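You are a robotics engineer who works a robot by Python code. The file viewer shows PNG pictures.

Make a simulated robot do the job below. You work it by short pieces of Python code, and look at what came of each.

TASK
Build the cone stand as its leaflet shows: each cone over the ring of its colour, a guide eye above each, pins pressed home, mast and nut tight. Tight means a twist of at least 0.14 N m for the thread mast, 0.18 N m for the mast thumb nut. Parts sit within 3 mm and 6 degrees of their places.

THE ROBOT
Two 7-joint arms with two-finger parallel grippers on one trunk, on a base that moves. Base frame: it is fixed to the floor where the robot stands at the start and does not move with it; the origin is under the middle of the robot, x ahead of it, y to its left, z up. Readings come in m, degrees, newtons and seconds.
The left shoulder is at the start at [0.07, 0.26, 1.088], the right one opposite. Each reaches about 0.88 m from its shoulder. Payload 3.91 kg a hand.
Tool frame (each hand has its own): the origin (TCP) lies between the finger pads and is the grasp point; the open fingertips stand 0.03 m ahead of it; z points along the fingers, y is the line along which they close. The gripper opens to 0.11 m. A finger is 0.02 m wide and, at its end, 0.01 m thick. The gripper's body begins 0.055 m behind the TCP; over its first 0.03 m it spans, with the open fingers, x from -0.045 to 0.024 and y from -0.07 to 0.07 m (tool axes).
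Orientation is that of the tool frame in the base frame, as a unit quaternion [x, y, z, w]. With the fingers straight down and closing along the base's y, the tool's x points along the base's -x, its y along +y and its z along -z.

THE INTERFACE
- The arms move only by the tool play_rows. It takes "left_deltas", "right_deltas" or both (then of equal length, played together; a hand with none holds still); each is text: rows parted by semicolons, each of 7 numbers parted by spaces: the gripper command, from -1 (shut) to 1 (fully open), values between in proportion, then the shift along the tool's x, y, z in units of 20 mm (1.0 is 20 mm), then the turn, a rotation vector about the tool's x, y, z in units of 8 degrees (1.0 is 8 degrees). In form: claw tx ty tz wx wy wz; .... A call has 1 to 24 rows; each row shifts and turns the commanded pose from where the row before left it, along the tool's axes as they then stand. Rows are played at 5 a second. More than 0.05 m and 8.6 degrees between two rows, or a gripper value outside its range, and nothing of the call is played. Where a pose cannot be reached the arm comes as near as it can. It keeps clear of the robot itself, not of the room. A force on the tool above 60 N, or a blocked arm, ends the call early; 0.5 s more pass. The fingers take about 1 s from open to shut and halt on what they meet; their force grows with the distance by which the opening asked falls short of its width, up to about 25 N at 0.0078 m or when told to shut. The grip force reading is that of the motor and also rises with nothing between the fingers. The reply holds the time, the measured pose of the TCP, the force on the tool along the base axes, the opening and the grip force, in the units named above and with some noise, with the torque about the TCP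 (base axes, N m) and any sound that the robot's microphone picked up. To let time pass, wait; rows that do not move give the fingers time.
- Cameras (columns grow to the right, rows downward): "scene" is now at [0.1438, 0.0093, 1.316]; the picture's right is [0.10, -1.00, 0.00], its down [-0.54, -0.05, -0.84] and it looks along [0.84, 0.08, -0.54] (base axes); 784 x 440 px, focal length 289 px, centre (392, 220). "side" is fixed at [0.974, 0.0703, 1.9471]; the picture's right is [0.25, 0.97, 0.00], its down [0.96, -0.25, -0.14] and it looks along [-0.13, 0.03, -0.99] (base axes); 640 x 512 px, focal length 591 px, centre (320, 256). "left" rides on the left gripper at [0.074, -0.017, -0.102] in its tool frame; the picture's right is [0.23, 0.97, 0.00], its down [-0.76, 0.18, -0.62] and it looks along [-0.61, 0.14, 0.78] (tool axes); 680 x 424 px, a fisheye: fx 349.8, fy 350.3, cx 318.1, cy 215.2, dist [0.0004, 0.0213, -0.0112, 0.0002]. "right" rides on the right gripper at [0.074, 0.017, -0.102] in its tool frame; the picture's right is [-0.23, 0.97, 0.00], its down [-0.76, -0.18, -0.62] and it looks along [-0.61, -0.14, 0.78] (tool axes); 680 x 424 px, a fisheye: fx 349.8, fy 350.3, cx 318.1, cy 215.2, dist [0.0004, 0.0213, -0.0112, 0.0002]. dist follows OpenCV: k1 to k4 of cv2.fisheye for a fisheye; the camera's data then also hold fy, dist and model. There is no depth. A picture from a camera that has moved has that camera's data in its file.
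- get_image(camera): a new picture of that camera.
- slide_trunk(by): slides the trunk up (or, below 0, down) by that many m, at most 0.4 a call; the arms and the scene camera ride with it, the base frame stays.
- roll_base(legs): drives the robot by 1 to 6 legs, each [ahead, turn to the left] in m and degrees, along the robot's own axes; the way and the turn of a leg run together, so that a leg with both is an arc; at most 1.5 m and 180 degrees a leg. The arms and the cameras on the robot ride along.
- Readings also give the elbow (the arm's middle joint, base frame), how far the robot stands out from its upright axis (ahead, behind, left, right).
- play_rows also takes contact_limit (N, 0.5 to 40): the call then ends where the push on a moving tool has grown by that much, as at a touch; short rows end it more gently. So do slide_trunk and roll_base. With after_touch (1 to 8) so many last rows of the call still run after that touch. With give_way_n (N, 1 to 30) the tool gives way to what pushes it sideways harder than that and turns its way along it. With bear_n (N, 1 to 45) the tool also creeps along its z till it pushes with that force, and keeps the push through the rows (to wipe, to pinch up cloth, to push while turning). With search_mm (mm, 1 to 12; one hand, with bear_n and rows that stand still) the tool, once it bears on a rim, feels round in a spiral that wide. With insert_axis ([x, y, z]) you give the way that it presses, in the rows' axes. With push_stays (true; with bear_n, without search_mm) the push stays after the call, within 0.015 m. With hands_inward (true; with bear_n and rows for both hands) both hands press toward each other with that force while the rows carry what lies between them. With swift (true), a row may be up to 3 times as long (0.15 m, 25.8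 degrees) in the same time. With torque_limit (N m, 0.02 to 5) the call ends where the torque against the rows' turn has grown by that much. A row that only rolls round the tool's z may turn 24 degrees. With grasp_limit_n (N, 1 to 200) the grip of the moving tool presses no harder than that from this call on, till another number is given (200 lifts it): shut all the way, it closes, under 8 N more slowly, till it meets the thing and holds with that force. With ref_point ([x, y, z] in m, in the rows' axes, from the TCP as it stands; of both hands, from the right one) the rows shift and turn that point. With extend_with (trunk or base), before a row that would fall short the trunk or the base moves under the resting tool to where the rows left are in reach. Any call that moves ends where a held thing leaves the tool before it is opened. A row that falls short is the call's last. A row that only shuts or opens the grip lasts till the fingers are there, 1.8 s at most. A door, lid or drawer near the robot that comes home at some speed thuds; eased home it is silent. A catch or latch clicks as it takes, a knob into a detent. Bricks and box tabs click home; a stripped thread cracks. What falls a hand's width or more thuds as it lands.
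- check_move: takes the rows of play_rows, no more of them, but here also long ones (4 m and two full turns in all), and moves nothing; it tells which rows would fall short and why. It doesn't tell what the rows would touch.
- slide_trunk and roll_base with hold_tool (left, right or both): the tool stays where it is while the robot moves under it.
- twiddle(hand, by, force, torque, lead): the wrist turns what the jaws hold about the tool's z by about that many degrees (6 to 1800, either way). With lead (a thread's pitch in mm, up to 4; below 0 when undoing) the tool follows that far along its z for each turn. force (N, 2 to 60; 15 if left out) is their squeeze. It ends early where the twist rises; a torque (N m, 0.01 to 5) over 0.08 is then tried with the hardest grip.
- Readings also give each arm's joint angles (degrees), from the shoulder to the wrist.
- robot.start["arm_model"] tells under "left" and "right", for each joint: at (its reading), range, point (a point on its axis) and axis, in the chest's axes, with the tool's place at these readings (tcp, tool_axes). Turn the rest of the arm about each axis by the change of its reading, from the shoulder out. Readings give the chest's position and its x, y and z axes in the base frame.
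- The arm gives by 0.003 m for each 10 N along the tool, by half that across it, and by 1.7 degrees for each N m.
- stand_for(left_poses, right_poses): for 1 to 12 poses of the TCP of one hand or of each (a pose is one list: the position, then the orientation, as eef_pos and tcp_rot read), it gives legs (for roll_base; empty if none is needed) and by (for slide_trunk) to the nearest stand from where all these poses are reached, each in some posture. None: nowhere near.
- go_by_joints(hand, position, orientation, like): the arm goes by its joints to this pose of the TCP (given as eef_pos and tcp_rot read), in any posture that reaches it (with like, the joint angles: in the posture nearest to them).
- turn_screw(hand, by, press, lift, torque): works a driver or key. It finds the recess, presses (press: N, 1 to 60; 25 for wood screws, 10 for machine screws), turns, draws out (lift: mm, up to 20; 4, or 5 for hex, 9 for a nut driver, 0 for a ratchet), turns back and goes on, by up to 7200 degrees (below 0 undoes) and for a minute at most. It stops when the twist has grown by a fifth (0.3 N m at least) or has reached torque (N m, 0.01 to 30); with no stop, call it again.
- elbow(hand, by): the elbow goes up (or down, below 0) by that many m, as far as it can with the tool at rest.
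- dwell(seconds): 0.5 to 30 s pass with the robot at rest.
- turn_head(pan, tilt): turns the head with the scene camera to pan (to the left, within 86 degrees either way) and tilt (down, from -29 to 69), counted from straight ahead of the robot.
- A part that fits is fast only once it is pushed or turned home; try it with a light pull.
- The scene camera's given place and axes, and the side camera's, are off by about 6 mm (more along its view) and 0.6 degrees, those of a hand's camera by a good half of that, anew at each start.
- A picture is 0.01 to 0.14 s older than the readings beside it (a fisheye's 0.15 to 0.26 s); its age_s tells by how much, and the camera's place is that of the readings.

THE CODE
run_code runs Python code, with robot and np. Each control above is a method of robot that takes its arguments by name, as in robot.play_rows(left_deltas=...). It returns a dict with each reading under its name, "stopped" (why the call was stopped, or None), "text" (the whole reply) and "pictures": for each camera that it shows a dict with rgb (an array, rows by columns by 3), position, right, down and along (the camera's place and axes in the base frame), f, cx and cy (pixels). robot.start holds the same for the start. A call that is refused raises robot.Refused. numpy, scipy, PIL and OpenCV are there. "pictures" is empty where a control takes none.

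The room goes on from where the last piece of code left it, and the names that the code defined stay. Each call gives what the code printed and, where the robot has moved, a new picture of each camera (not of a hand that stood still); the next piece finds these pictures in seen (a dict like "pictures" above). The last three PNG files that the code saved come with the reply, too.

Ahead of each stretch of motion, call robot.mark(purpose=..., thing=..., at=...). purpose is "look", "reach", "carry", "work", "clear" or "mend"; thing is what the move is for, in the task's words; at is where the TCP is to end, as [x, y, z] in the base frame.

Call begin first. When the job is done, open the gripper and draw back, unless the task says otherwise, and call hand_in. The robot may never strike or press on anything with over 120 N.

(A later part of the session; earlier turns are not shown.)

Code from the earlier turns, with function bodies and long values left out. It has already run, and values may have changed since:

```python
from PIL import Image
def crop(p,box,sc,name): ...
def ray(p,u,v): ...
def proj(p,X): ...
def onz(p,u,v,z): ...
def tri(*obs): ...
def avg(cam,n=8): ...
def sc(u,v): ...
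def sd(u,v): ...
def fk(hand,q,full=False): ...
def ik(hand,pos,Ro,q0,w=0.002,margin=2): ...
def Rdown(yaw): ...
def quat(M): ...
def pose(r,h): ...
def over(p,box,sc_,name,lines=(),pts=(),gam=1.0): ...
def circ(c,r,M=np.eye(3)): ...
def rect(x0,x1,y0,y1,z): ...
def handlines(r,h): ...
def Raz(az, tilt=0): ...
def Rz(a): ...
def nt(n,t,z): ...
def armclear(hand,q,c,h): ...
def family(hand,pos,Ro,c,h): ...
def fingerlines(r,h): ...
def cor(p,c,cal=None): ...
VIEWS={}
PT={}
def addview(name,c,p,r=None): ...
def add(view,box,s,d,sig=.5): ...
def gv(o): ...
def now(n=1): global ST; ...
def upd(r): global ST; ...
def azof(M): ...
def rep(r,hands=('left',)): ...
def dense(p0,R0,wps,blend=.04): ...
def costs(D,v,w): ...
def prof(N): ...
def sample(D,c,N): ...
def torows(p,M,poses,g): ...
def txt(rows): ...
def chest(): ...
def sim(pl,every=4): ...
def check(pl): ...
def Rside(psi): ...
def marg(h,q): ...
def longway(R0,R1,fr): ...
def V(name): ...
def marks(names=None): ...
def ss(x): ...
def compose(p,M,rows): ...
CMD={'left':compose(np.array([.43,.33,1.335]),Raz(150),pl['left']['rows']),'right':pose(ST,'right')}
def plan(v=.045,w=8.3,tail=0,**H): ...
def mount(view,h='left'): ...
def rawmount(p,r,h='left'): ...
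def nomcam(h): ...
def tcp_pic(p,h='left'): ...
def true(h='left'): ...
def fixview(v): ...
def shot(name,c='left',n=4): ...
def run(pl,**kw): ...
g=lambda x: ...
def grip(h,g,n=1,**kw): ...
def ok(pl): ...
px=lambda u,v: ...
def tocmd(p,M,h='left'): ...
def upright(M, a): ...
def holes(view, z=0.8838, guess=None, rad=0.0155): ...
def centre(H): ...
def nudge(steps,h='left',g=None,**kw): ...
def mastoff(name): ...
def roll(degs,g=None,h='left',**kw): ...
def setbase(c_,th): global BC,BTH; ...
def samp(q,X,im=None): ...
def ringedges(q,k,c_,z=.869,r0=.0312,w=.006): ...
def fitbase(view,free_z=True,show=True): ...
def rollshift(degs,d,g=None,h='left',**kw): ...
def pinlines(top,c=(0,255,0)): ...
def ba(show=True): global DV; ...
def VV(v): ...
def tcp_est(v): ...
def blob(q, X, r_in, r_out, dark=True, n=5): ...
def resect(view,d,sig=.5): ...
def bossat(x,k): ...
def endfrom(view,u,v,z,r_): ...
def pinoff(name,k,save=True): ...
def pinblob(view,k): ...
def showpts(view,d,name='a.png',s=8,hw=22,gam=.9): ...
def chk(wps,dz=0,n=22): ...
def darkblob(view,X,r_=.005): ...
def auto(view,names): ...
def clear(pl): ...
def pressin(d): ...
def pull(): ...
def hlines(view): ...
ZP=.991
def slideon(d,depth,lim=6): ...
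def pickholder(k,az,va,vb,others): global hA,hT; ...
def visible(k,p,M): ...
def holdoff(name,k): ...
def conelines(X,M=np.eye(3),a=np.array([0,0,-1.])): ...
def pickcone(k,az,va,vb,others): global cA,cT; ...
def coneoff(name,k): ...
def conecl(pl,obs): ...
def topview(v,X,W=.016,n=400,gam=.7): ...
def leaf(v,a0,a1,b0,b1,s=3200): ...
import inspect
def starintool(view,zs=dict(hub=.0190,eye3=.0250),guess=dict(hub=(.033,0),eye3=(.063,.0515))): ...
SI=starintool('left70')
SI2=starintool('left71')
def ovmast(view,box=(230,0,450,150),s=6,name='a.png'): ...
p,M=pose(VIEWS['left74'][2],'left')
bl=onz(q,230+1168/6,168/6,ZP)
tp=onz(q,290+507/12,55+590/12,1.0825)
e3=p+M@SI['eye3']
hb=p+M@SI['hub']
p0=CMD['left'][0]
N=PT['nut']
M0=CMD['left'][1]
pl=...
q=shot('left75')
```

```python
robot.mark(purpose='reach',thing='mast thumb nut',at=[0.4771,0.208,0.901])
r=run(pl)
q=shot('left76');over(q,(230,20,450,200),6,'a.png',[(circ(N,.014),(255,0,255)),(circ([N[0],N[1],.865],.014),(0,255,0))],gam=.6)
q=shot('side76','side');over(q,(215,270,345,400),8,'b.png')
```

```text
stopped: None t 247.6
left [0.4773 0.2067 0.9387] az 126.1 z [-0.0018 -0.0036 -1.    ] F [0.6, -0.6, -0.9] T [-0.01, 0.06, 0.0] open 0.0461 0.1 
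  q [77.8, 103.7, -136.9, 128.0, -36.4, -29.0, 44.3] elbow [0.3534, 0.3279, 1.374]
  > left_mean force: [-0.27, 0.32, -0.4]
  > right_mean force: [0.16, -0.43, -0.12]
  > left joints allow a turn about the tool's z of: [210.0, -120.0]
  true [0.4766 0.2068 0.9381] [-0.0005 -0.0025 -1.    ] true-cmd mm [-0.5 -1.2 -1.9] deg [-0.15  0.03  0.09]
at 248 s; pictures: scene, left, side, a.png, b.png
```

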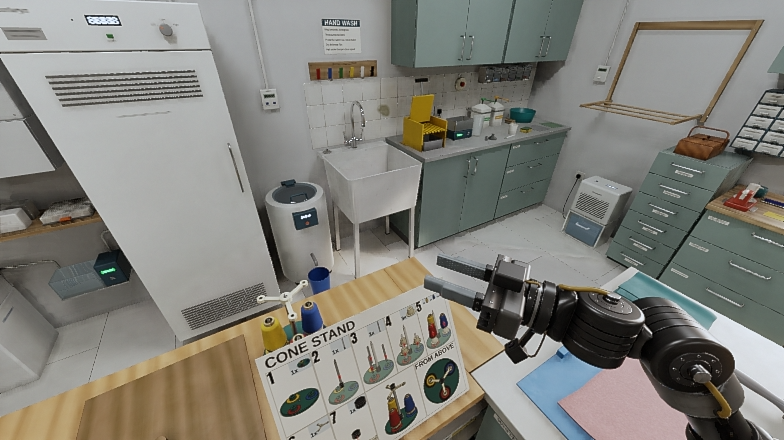

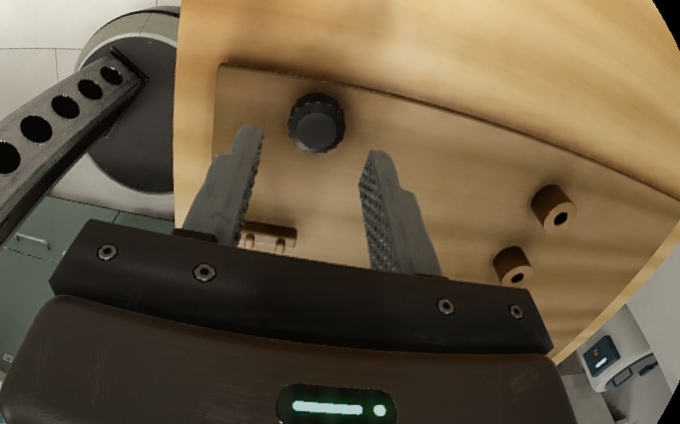

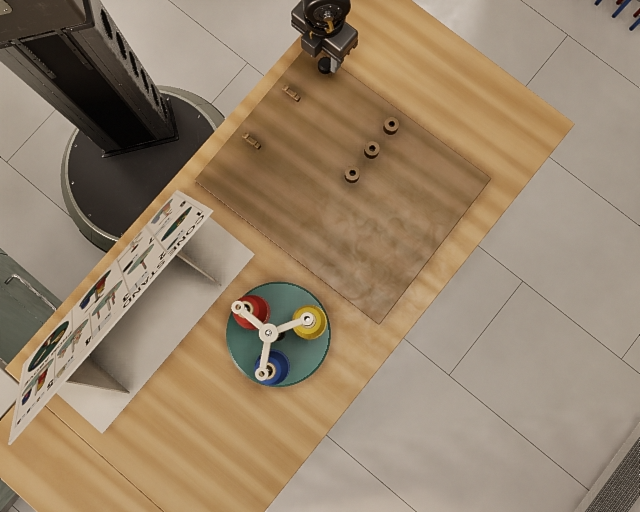

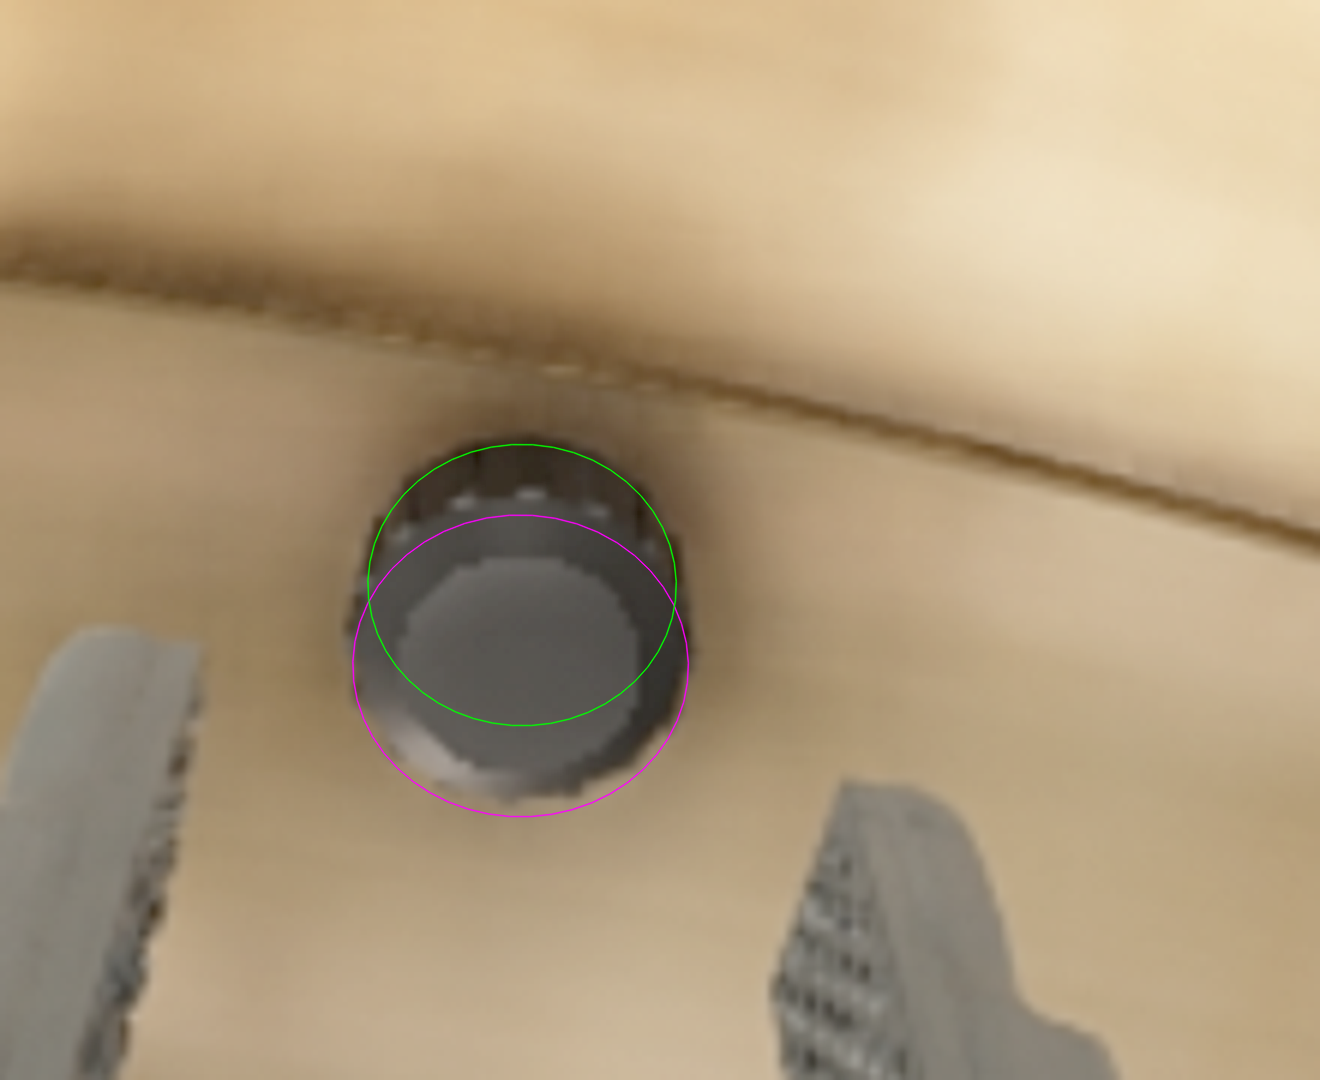

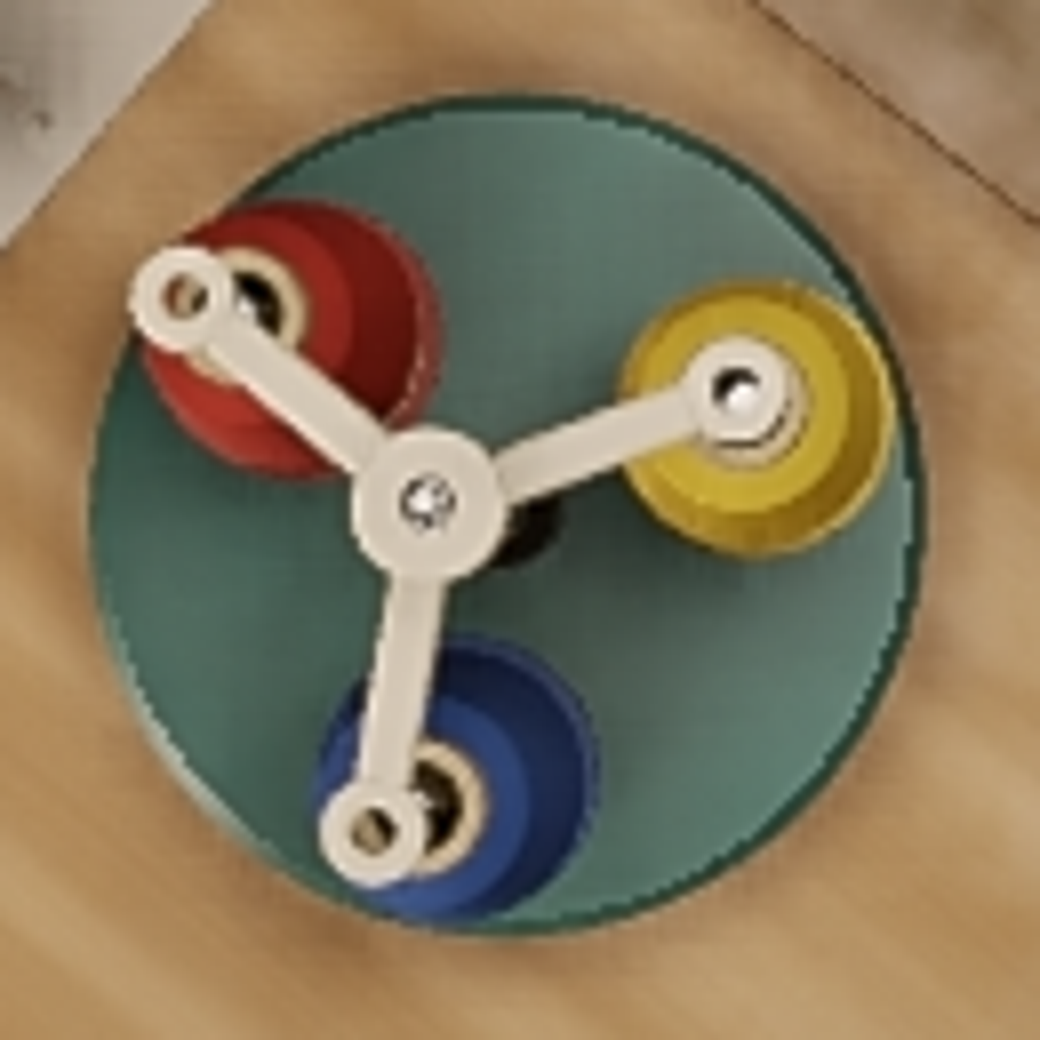

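```python
r=nudge([[.0002,.0004,-.012],[0,0,-.011],[0,0,-.006]])
r=nudge([[0,0,-.004],[0,0,-.003],[0,0,-.002],[0,0,0],[0,0,0]],contact_limit=4)
q=shot('left77');over(q,(230,50,450,230),6,'a.png',[(circ(N,.010),(255,0,255)),(circ([N[0],N[1],.865],.0145),(0,255,0))],gam=.6)
```

```text
stopped: None t 248.6
left [0.4765 0.2051 0.91  ] az 126.1 z [-0.0018 -0.0036 -1.    ] F [-1.1, -0.6, 0.4] T [0.0, 0.02, -0.01] open 0.0461 0.0 
  q [71.3, 97.0, -140.2, 124.4, -24.7, -29.4, 43.3] elbow [0.3971, 0.3318, 1.3668]
  > left joints allow a turn about the tool's z of: [210.0, -120.0]
  true [0.4756 0.2053 0.9098] [-0.002  -0.0009 -1.    ] true-cmd mm [-1.7 -3.1 -1.2] deg [-0.05  0.12  0.18]
stopped: None t 249.8
left [0.4769 0.2062 0.8993] az 126.1 z [-0.0018 -0.0036 -1.    ] F [0.2, 0.2, 0.4] T [0.01, -0.04, 0.01] open 0.0461 0.0 
  q [65.1, 94.1, -137.5, 122.7, -20.3, -29.1, 43.3] elbow [0.4102, 0.3344, 1.3628]
  > left_mean force: [0.18, 0.26, -0.32]
  > right_mean force: [-0.1, 0.02, 0.1]
  > left joints allow a turn about the tool's z of: [210.0, -120.0]
  true [0.4776 0.2072 0.9013] [ 0.0005 -0.0027 -1.    ] true-cmd mm [ 0.3 -1.1 -0.7] deg [-0.15 -0.03  0.13]
at 250 s; pictures: scene, left, side, a.png
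```

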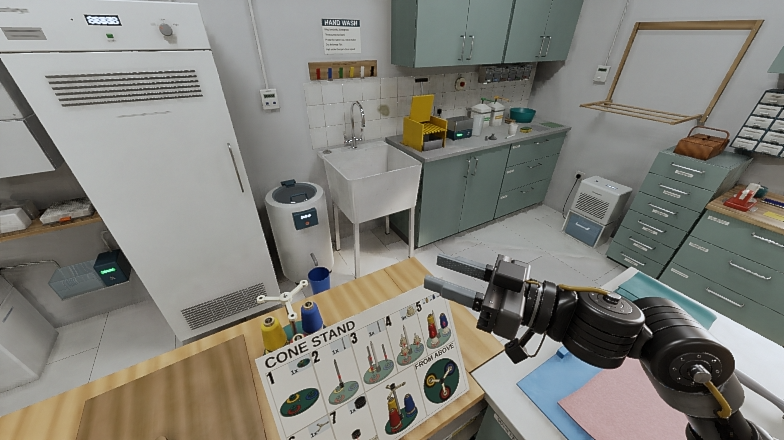

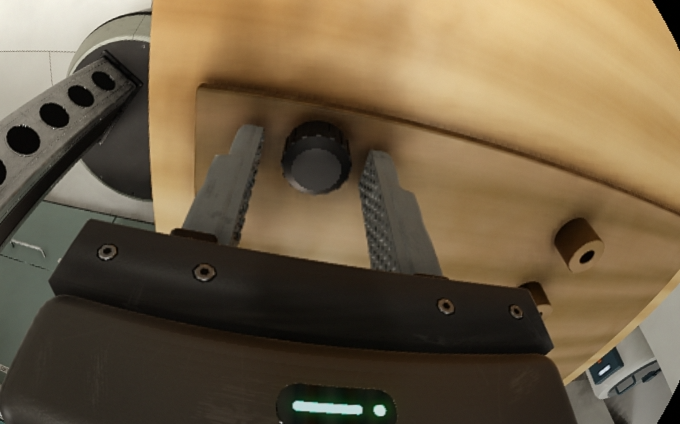

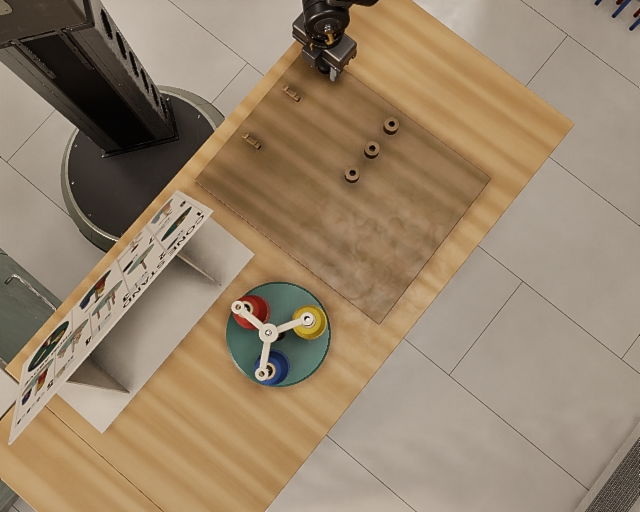

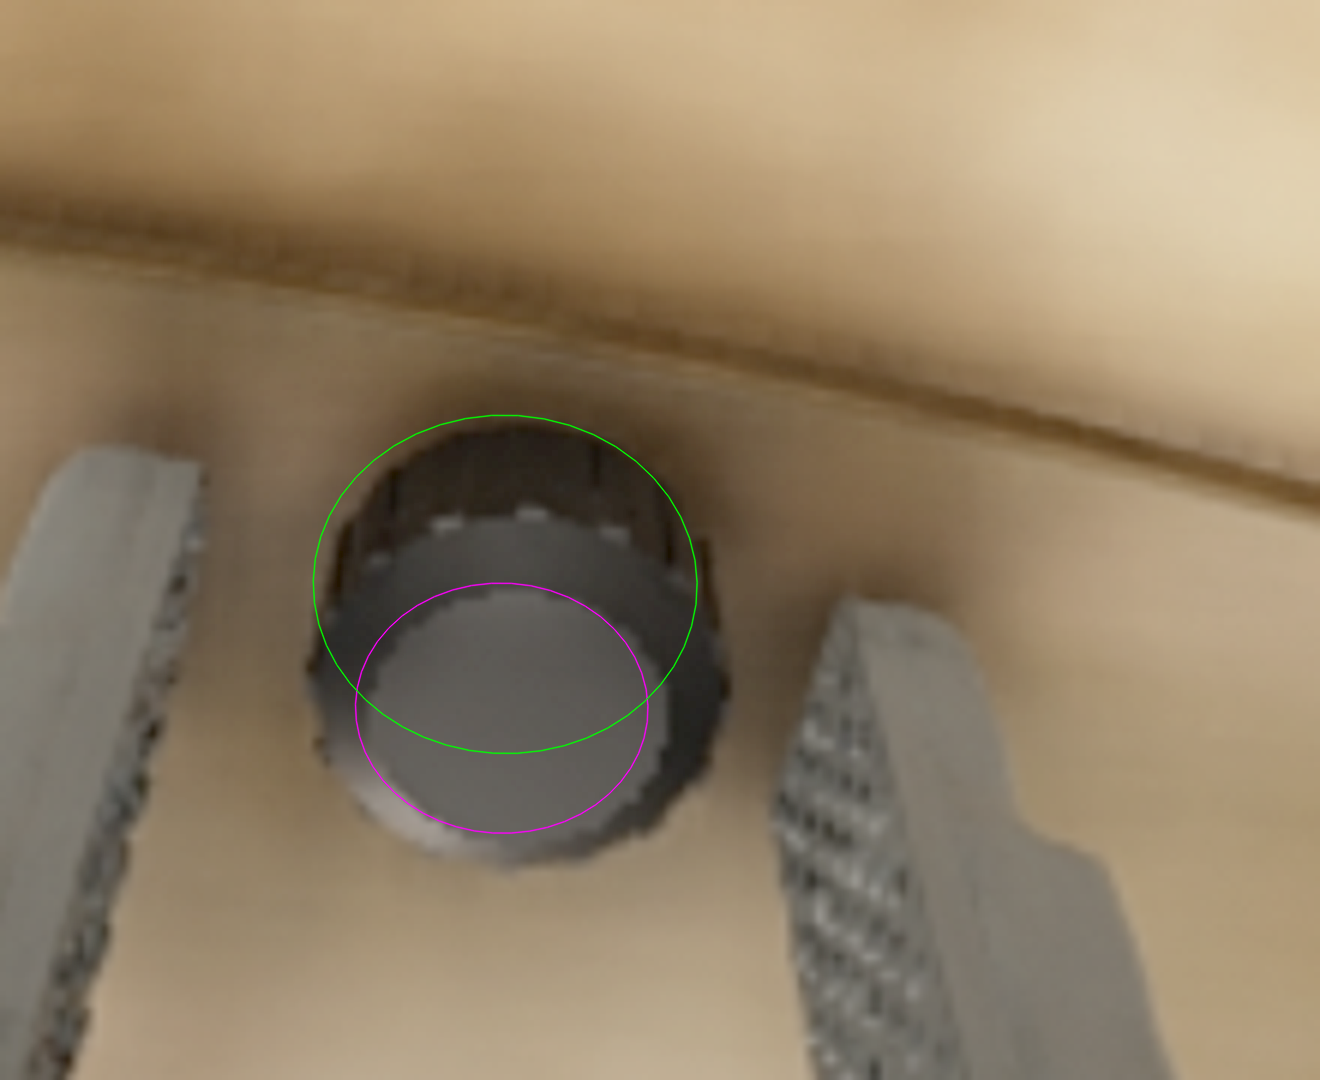

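```python
t=mount('left77');print(onz(t,230+517/6,50+715/6,.0175))
r=grip('left',-1,2)
q=shot('left78');t=mount('left78');nt=np.array([0.0008,0,.0175])
over(t,(265,105,365,205),11,'a.png',[(circ(nt,.010),(255,0,255)),(circ(nt+[0,0,.003],.014),(0,255,255)),(circ(nt+[0,0,.018],.014),(0,255,0))],gam=.6)
```

```text
[0.0016 0.001  0.0175]
stopped: None t 250.8
left [0.4771 0.206  0.8996] az 126.1 z [-0.0018 -0.0036 -1.    ] F [0.1, 0.1, 1.1] T [-0.02, -0.01, 0.0] open 0.0265 25.1 
  q [65.0, 94.3, -137.5, 122.7, -20.2, -29.1, 43.2] elbow [0.4148, 0.3316, 1.3645]
  > left_mean force: [0.07, -0.26, 0.26]
  > right_mean force: [0.1, 0.04, -0.25]
  > left joints allow a turn about the tool's z of: [210.0, -120.0]
at 251 s; pictures: scene, left, side, a.png
```

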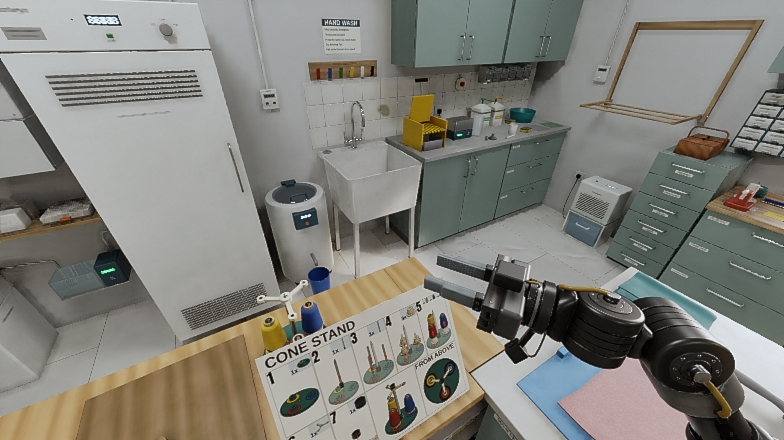

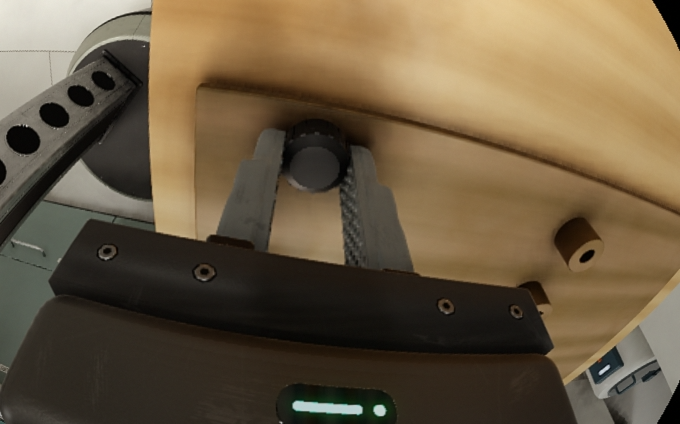

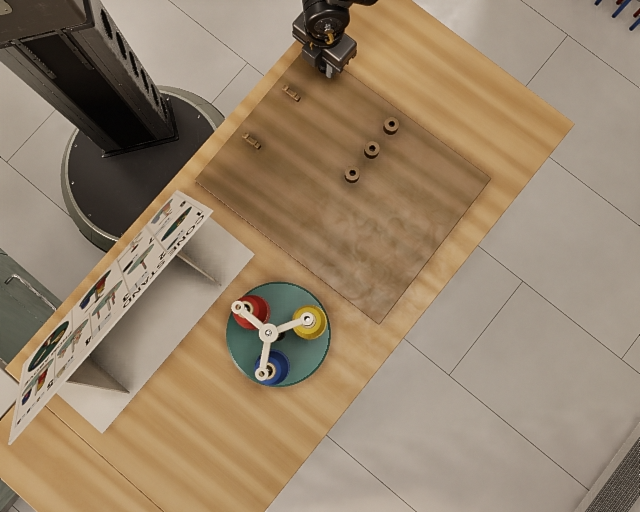

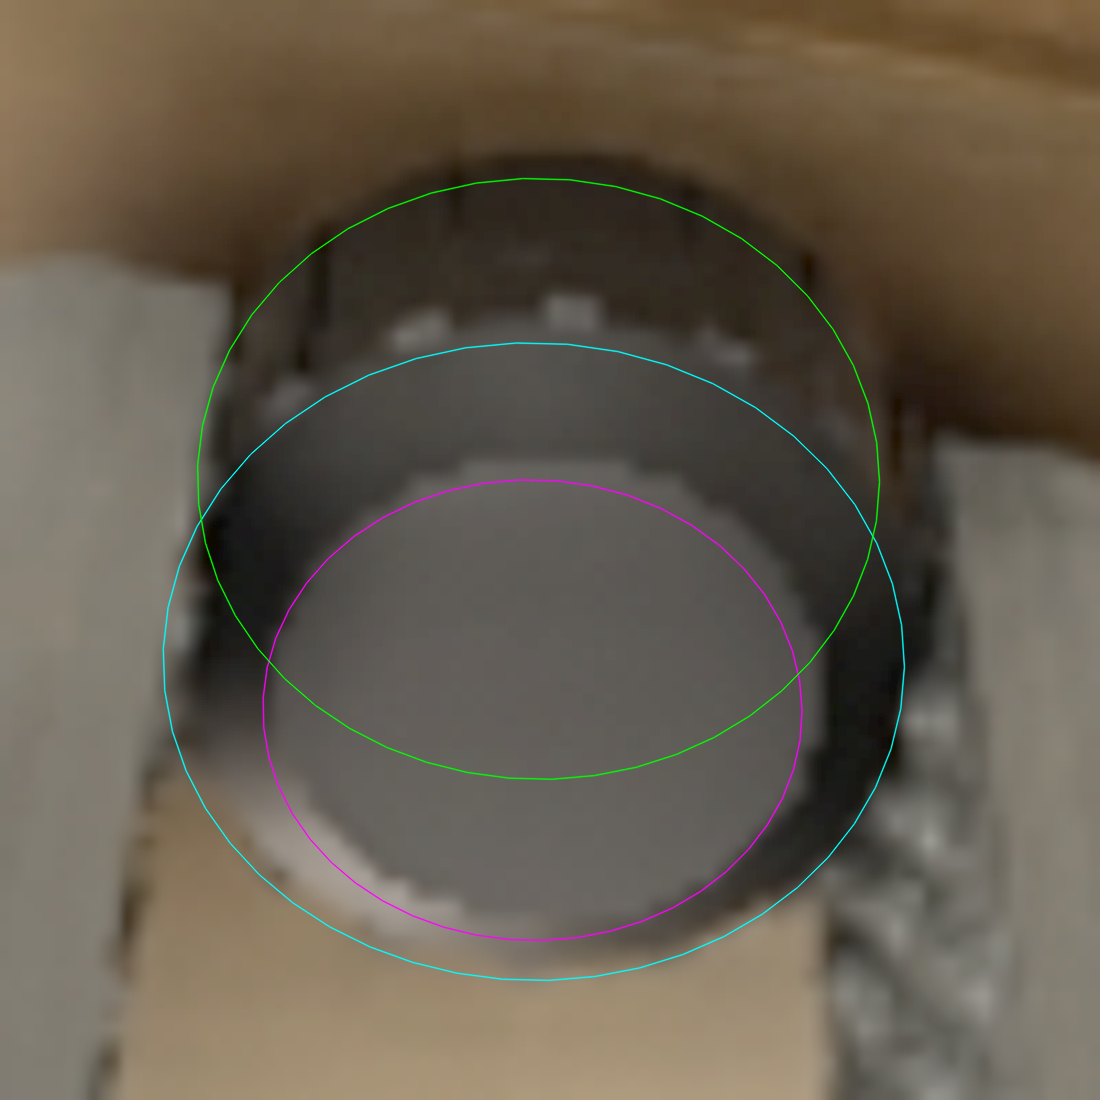

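```python
NT=onz(t,315.0,168.0,.0168);print(NT)
MT=np.array([.9495,0.0,1.0825]);Mn=Raz(126);tg=np.r_[MT[:2]-(Mn@NT)[:2],1.134];p0=CMD['left'][0]
pl=plan(tail=2,left=dict(wps=[(p0+[0,0,.06],None),(np.array([.70,.17,1.04]),None),(np.array([.85,.085,1.15]),None),(tg+[-.005,.004,.018],Mn,.02),(tg,Mn)]))
good=ok(pl);c_=clear(pl);sim(pl,2)
if good and c_>.12:
    robot.mark(purpose='carry',thing='mast thumb nut',at=[tg[0],tg[1],1.116])
    r=run(pl)
    q=shot('left79');Image.fromarray(q['rgb']).resize((1360,848),Image.BICUBIC).save('a.png')
```

```text
[0.0024 0.0003 0.0168]
arm axis to leaflet 0.191 q end [ 101.   32. -108.   80.  -79.   11.   84.]
left 19 rows
  0 [0.477 0.208 0.916] [  66.   97. -134.  125.  -25.  -29.   43.] 0.0 0.0
  2 [0.512 0.202 0.974] [  69.  102. -118.  132.  -48.  -26.   55.] 0.0 0.0
  4 [0.593 0.188 1.002] [  76.   92. -108.  131.  -65.  -20.   71.] 0.0 0.0
  6 [0.673 0.174 1.031] [  82.   82. -102.  126.  -74.  -12.   78.] 0.0 0.0
  8 [0.743 0.146 1.072] [ 89.  72. -99. 120. -82.  -5.  84.] 0.0 0.0
  10 [0.806 0.11  1.118] [  99.   61. -103.  113.  -84.    2.   88.] 0.0 0.0
  12 [0.872 0.066 1.15 ] [ 103.   49. -105.  101.  -84.    8.   87.] 0.0 0.0
  14 [0.933 0.013 1.152] [ 103.   36. -107.   86.  -82.   11.   85.] 0.0 0.0
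  16 [ 0.951 -0.002  1.134] [ 101.   32. -108.   80.  -79.   11.   84.] 0.0 0.0
  18 [ 0.951 -0.002  1.134] [ 101.   32. -108.   80.  -79.   11.   84.] 0.0 0.0
stopped: None t 254.7
left [ 0.9527 -0.0021  1.1328] az 126.1 z [-0.     -0.0045 -1.    ] F [-0.8, 0.2, -0.6] T [-0.01, -0.02, 0.0] open 0.0265 25.0 
  q [106.8, 30.4, -120.7, 82.6, -69.8, 17.2, 87.7] elbow [0.7556, 0.1203, 1.4638]
  > left_mean force: [0.43, 0.02, -0.33]
  > right_mean force: [0.02, -0.12, -0.02]
  > left joints allow a turn about the tool's z of: [270.0, -90.0]
  true [ 0.9514 -0.0018  1.1343] [-0.0001 -0.0035 -1.    ] true-cmd mm [0.7 0.4 0.3] deg [-0.2   0.01  0.21]
at 255 s; pictures: scene, left, side, a.png
```

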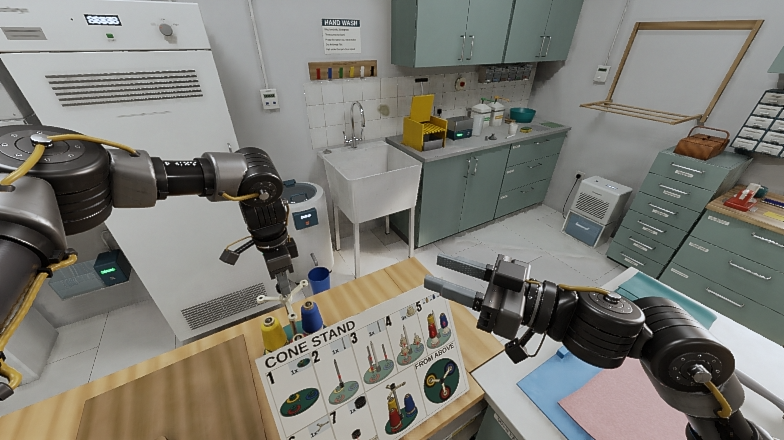

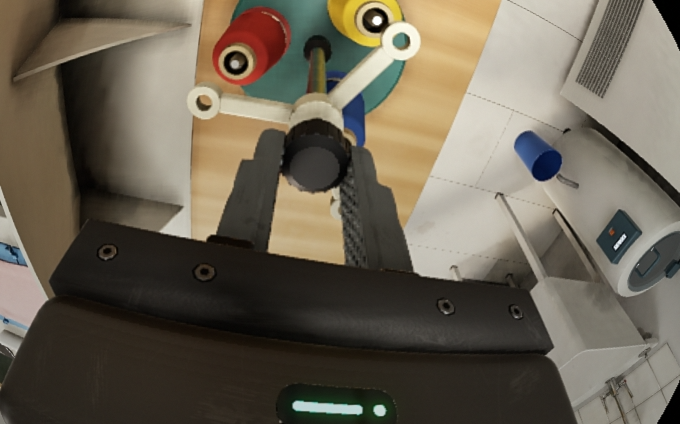

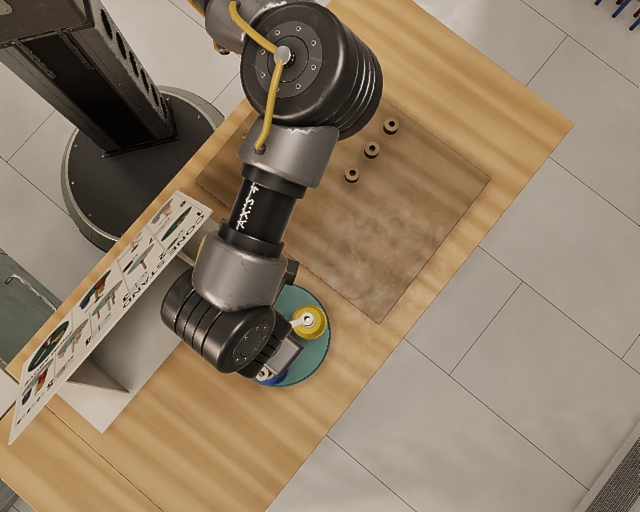

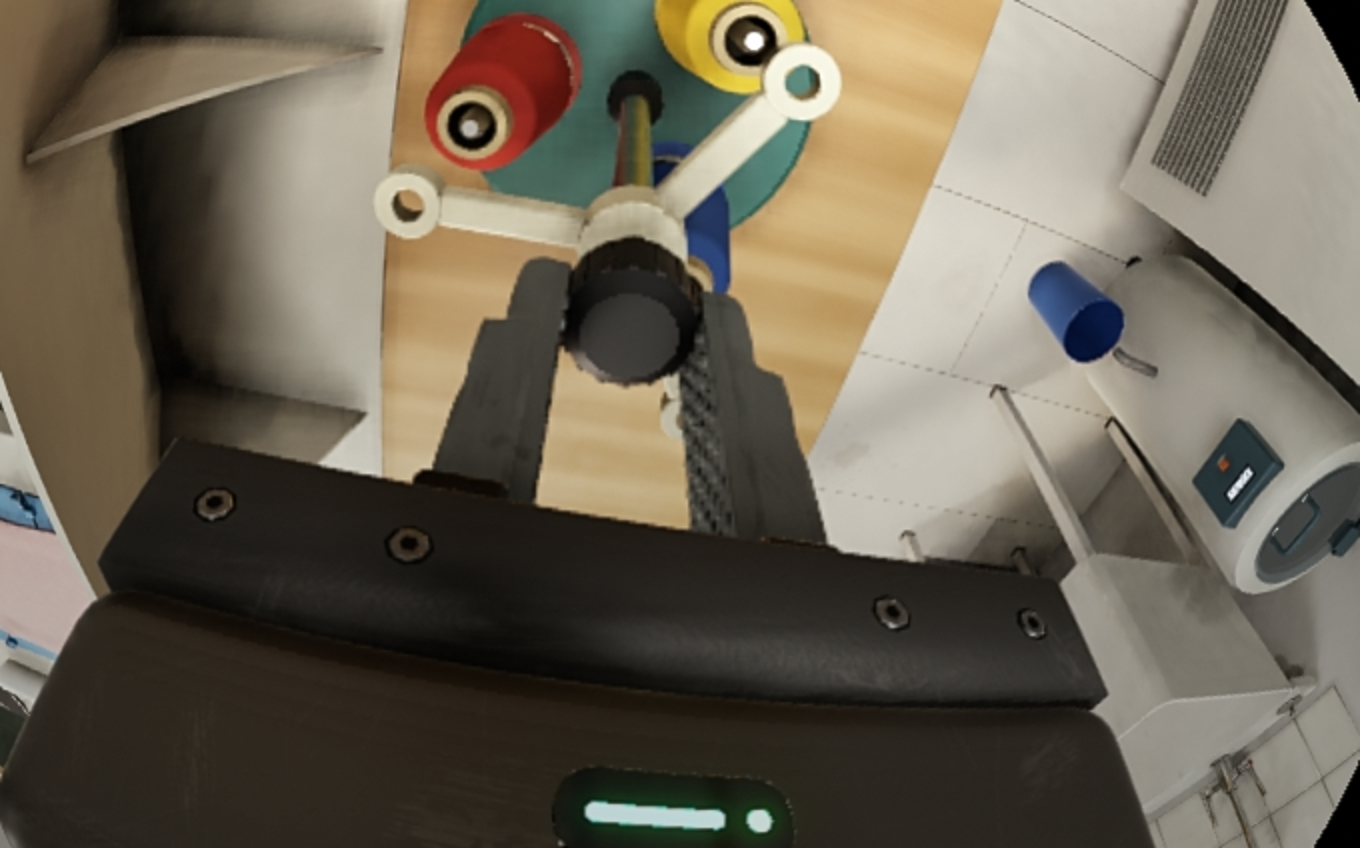

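```python
p75,M75=pose(VIEWS['left75'][2],'left')
HB=p75+M75@SI['hub'];print(HB)
EY={k:HB+np.array([.06*np.cos(np.radians(a)),.06*np.sin(np.radians(a)),-.006]) for k,a in (('R',216.4),('B',336.4),('Y',96.4))}
def ovstar(view,box=(170,0,440,220),s=5,name='a.png',gam=.8):
    q=V(view);L=[];p,M=pose(VIEWS[view][2],'left')
    L.append((circ(HB,.014),(255,0,255)));L.append((circ(HB-[0,0,.014],.014),(255,0,255)))
    for k in EY: L.append((circ(EY[k],.009),(255,0,255)));L.append((circ(EY[k],.0044),(255,0,255)))
    for k in ('bR','bB','bY'): L.append((circ([*PT[k][:2],ZP],.004),(0,255,0)))
    L.append((circ(p+M@NT,.0101),(0,255,255)));L.append((circ(p+M@(NT+[0,0,.018]),.014),(0,255,255)))
    over(q,box,s,name,L,gam=gam)
    print('nut bottom',(p+M@(NT+[0,0,.018])).round(4))
ovstar('left79');ovstar('left79',(275,70,360,150),12,'b.png',1.3)
```

```text
[0.9498 0.0005 1.076 ]
nut bottom [0.9502 0.0003 1.0995]
nut bottom [0.9502 0.0003 1.0995]
at 255 s; pictures: a.png, b.png
```

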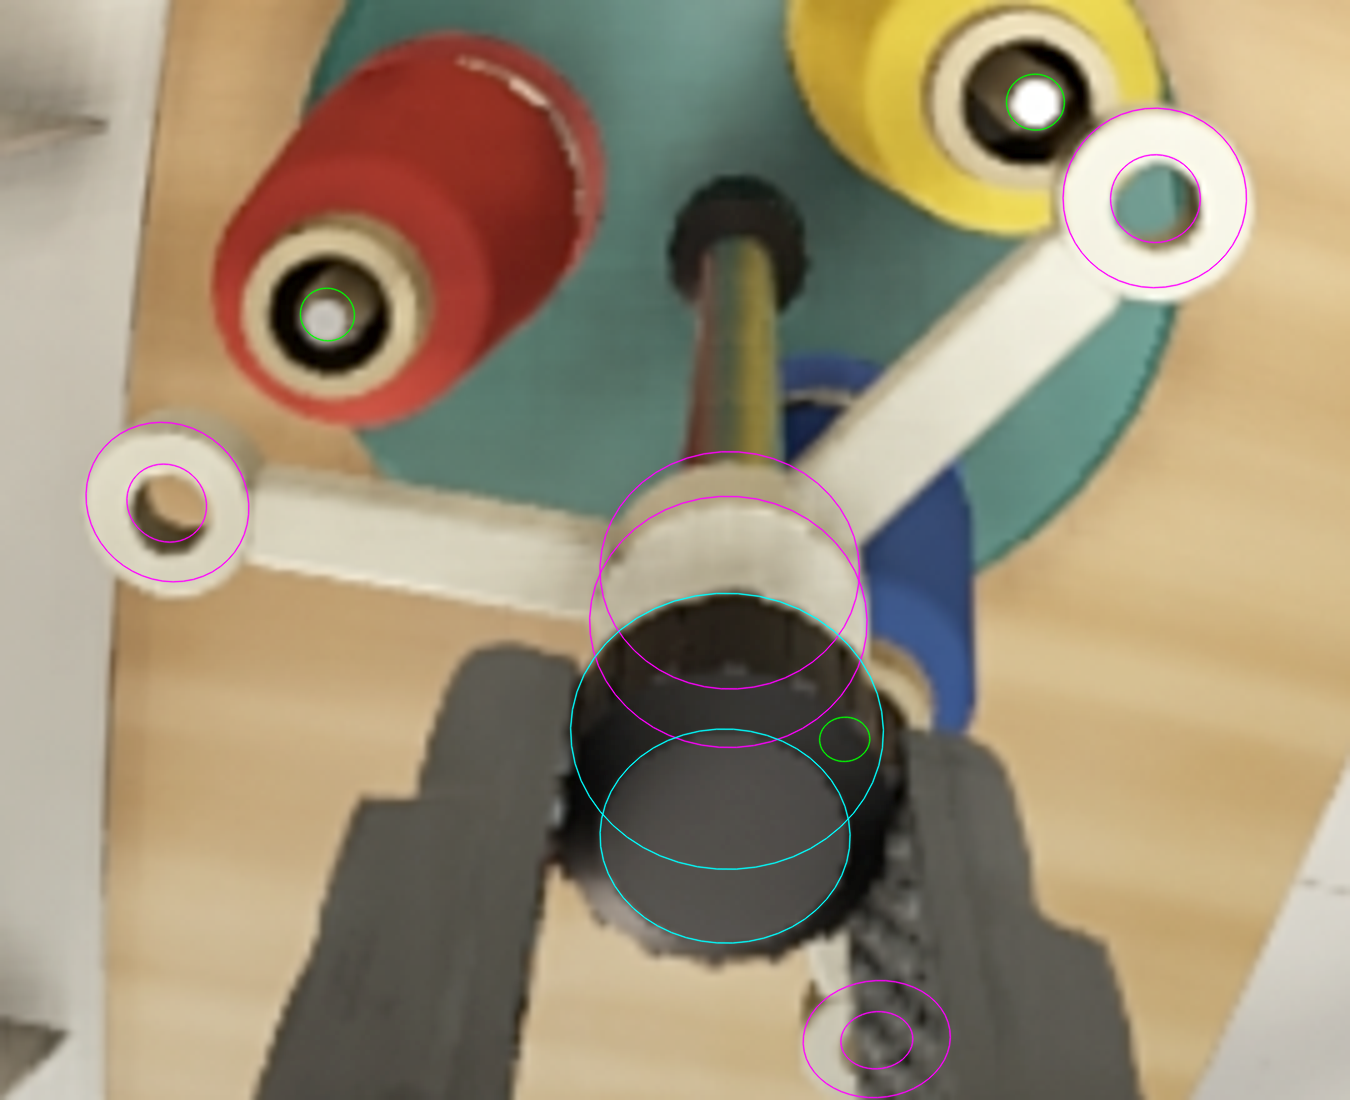

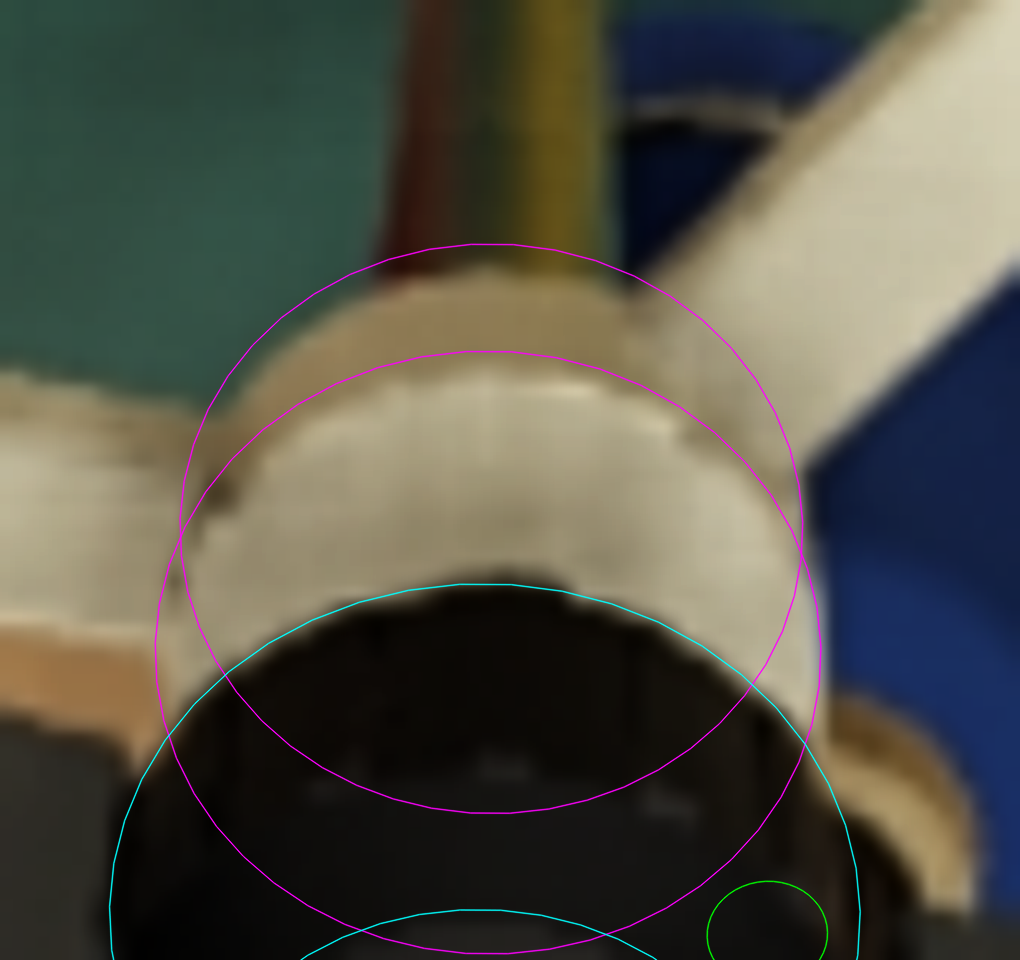

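```python
r=nudge([[0,-.0004,-.005],[0,0,-.005],[0,0,-.003],[0,0,-.002],[0,0,0],[0,0,0]],contact_limit=4)
q=shot('left80');ovstar('left80');ovstar('left80',(275,80,360,160),12,'b.png',1.3)
```

```text
stopped: None t 256.1
left [ 0.9521 -0.0038  1.118 ] az 126.1 z [-0.0018 -0.0036 -1.    ] F [0.9, 0.4, -0.2] T [0.03, 0.06, 0.02] open 0.0265 25.4 
  q [105.1, 30.4, -120.6, 82.6, -68.8, 15.8, 87.9] elbow [0.7581, 0.1208, 1.4552]
  > left_mean force: [0.37, 0.08, -0.28]
  > right_mean force: [0.39, 0.04, 0.11]
  > left joints allow a turn about the tool's z of: [270.0, -90.0]
  true [ 0.9512 -0.0025  1.1179] [-0.     -0.0009 -1.    ] true-cmd mm [ 0.5  0.  -1.1] deg [-0.05  0.    0.19]
nut bottom [ 0.95   -0.0004  1.0831]
nut bottom [ 0.95   -0.0004  1.0831]
at 256 s; pictures: scene, left, side, a.png, b.png
```

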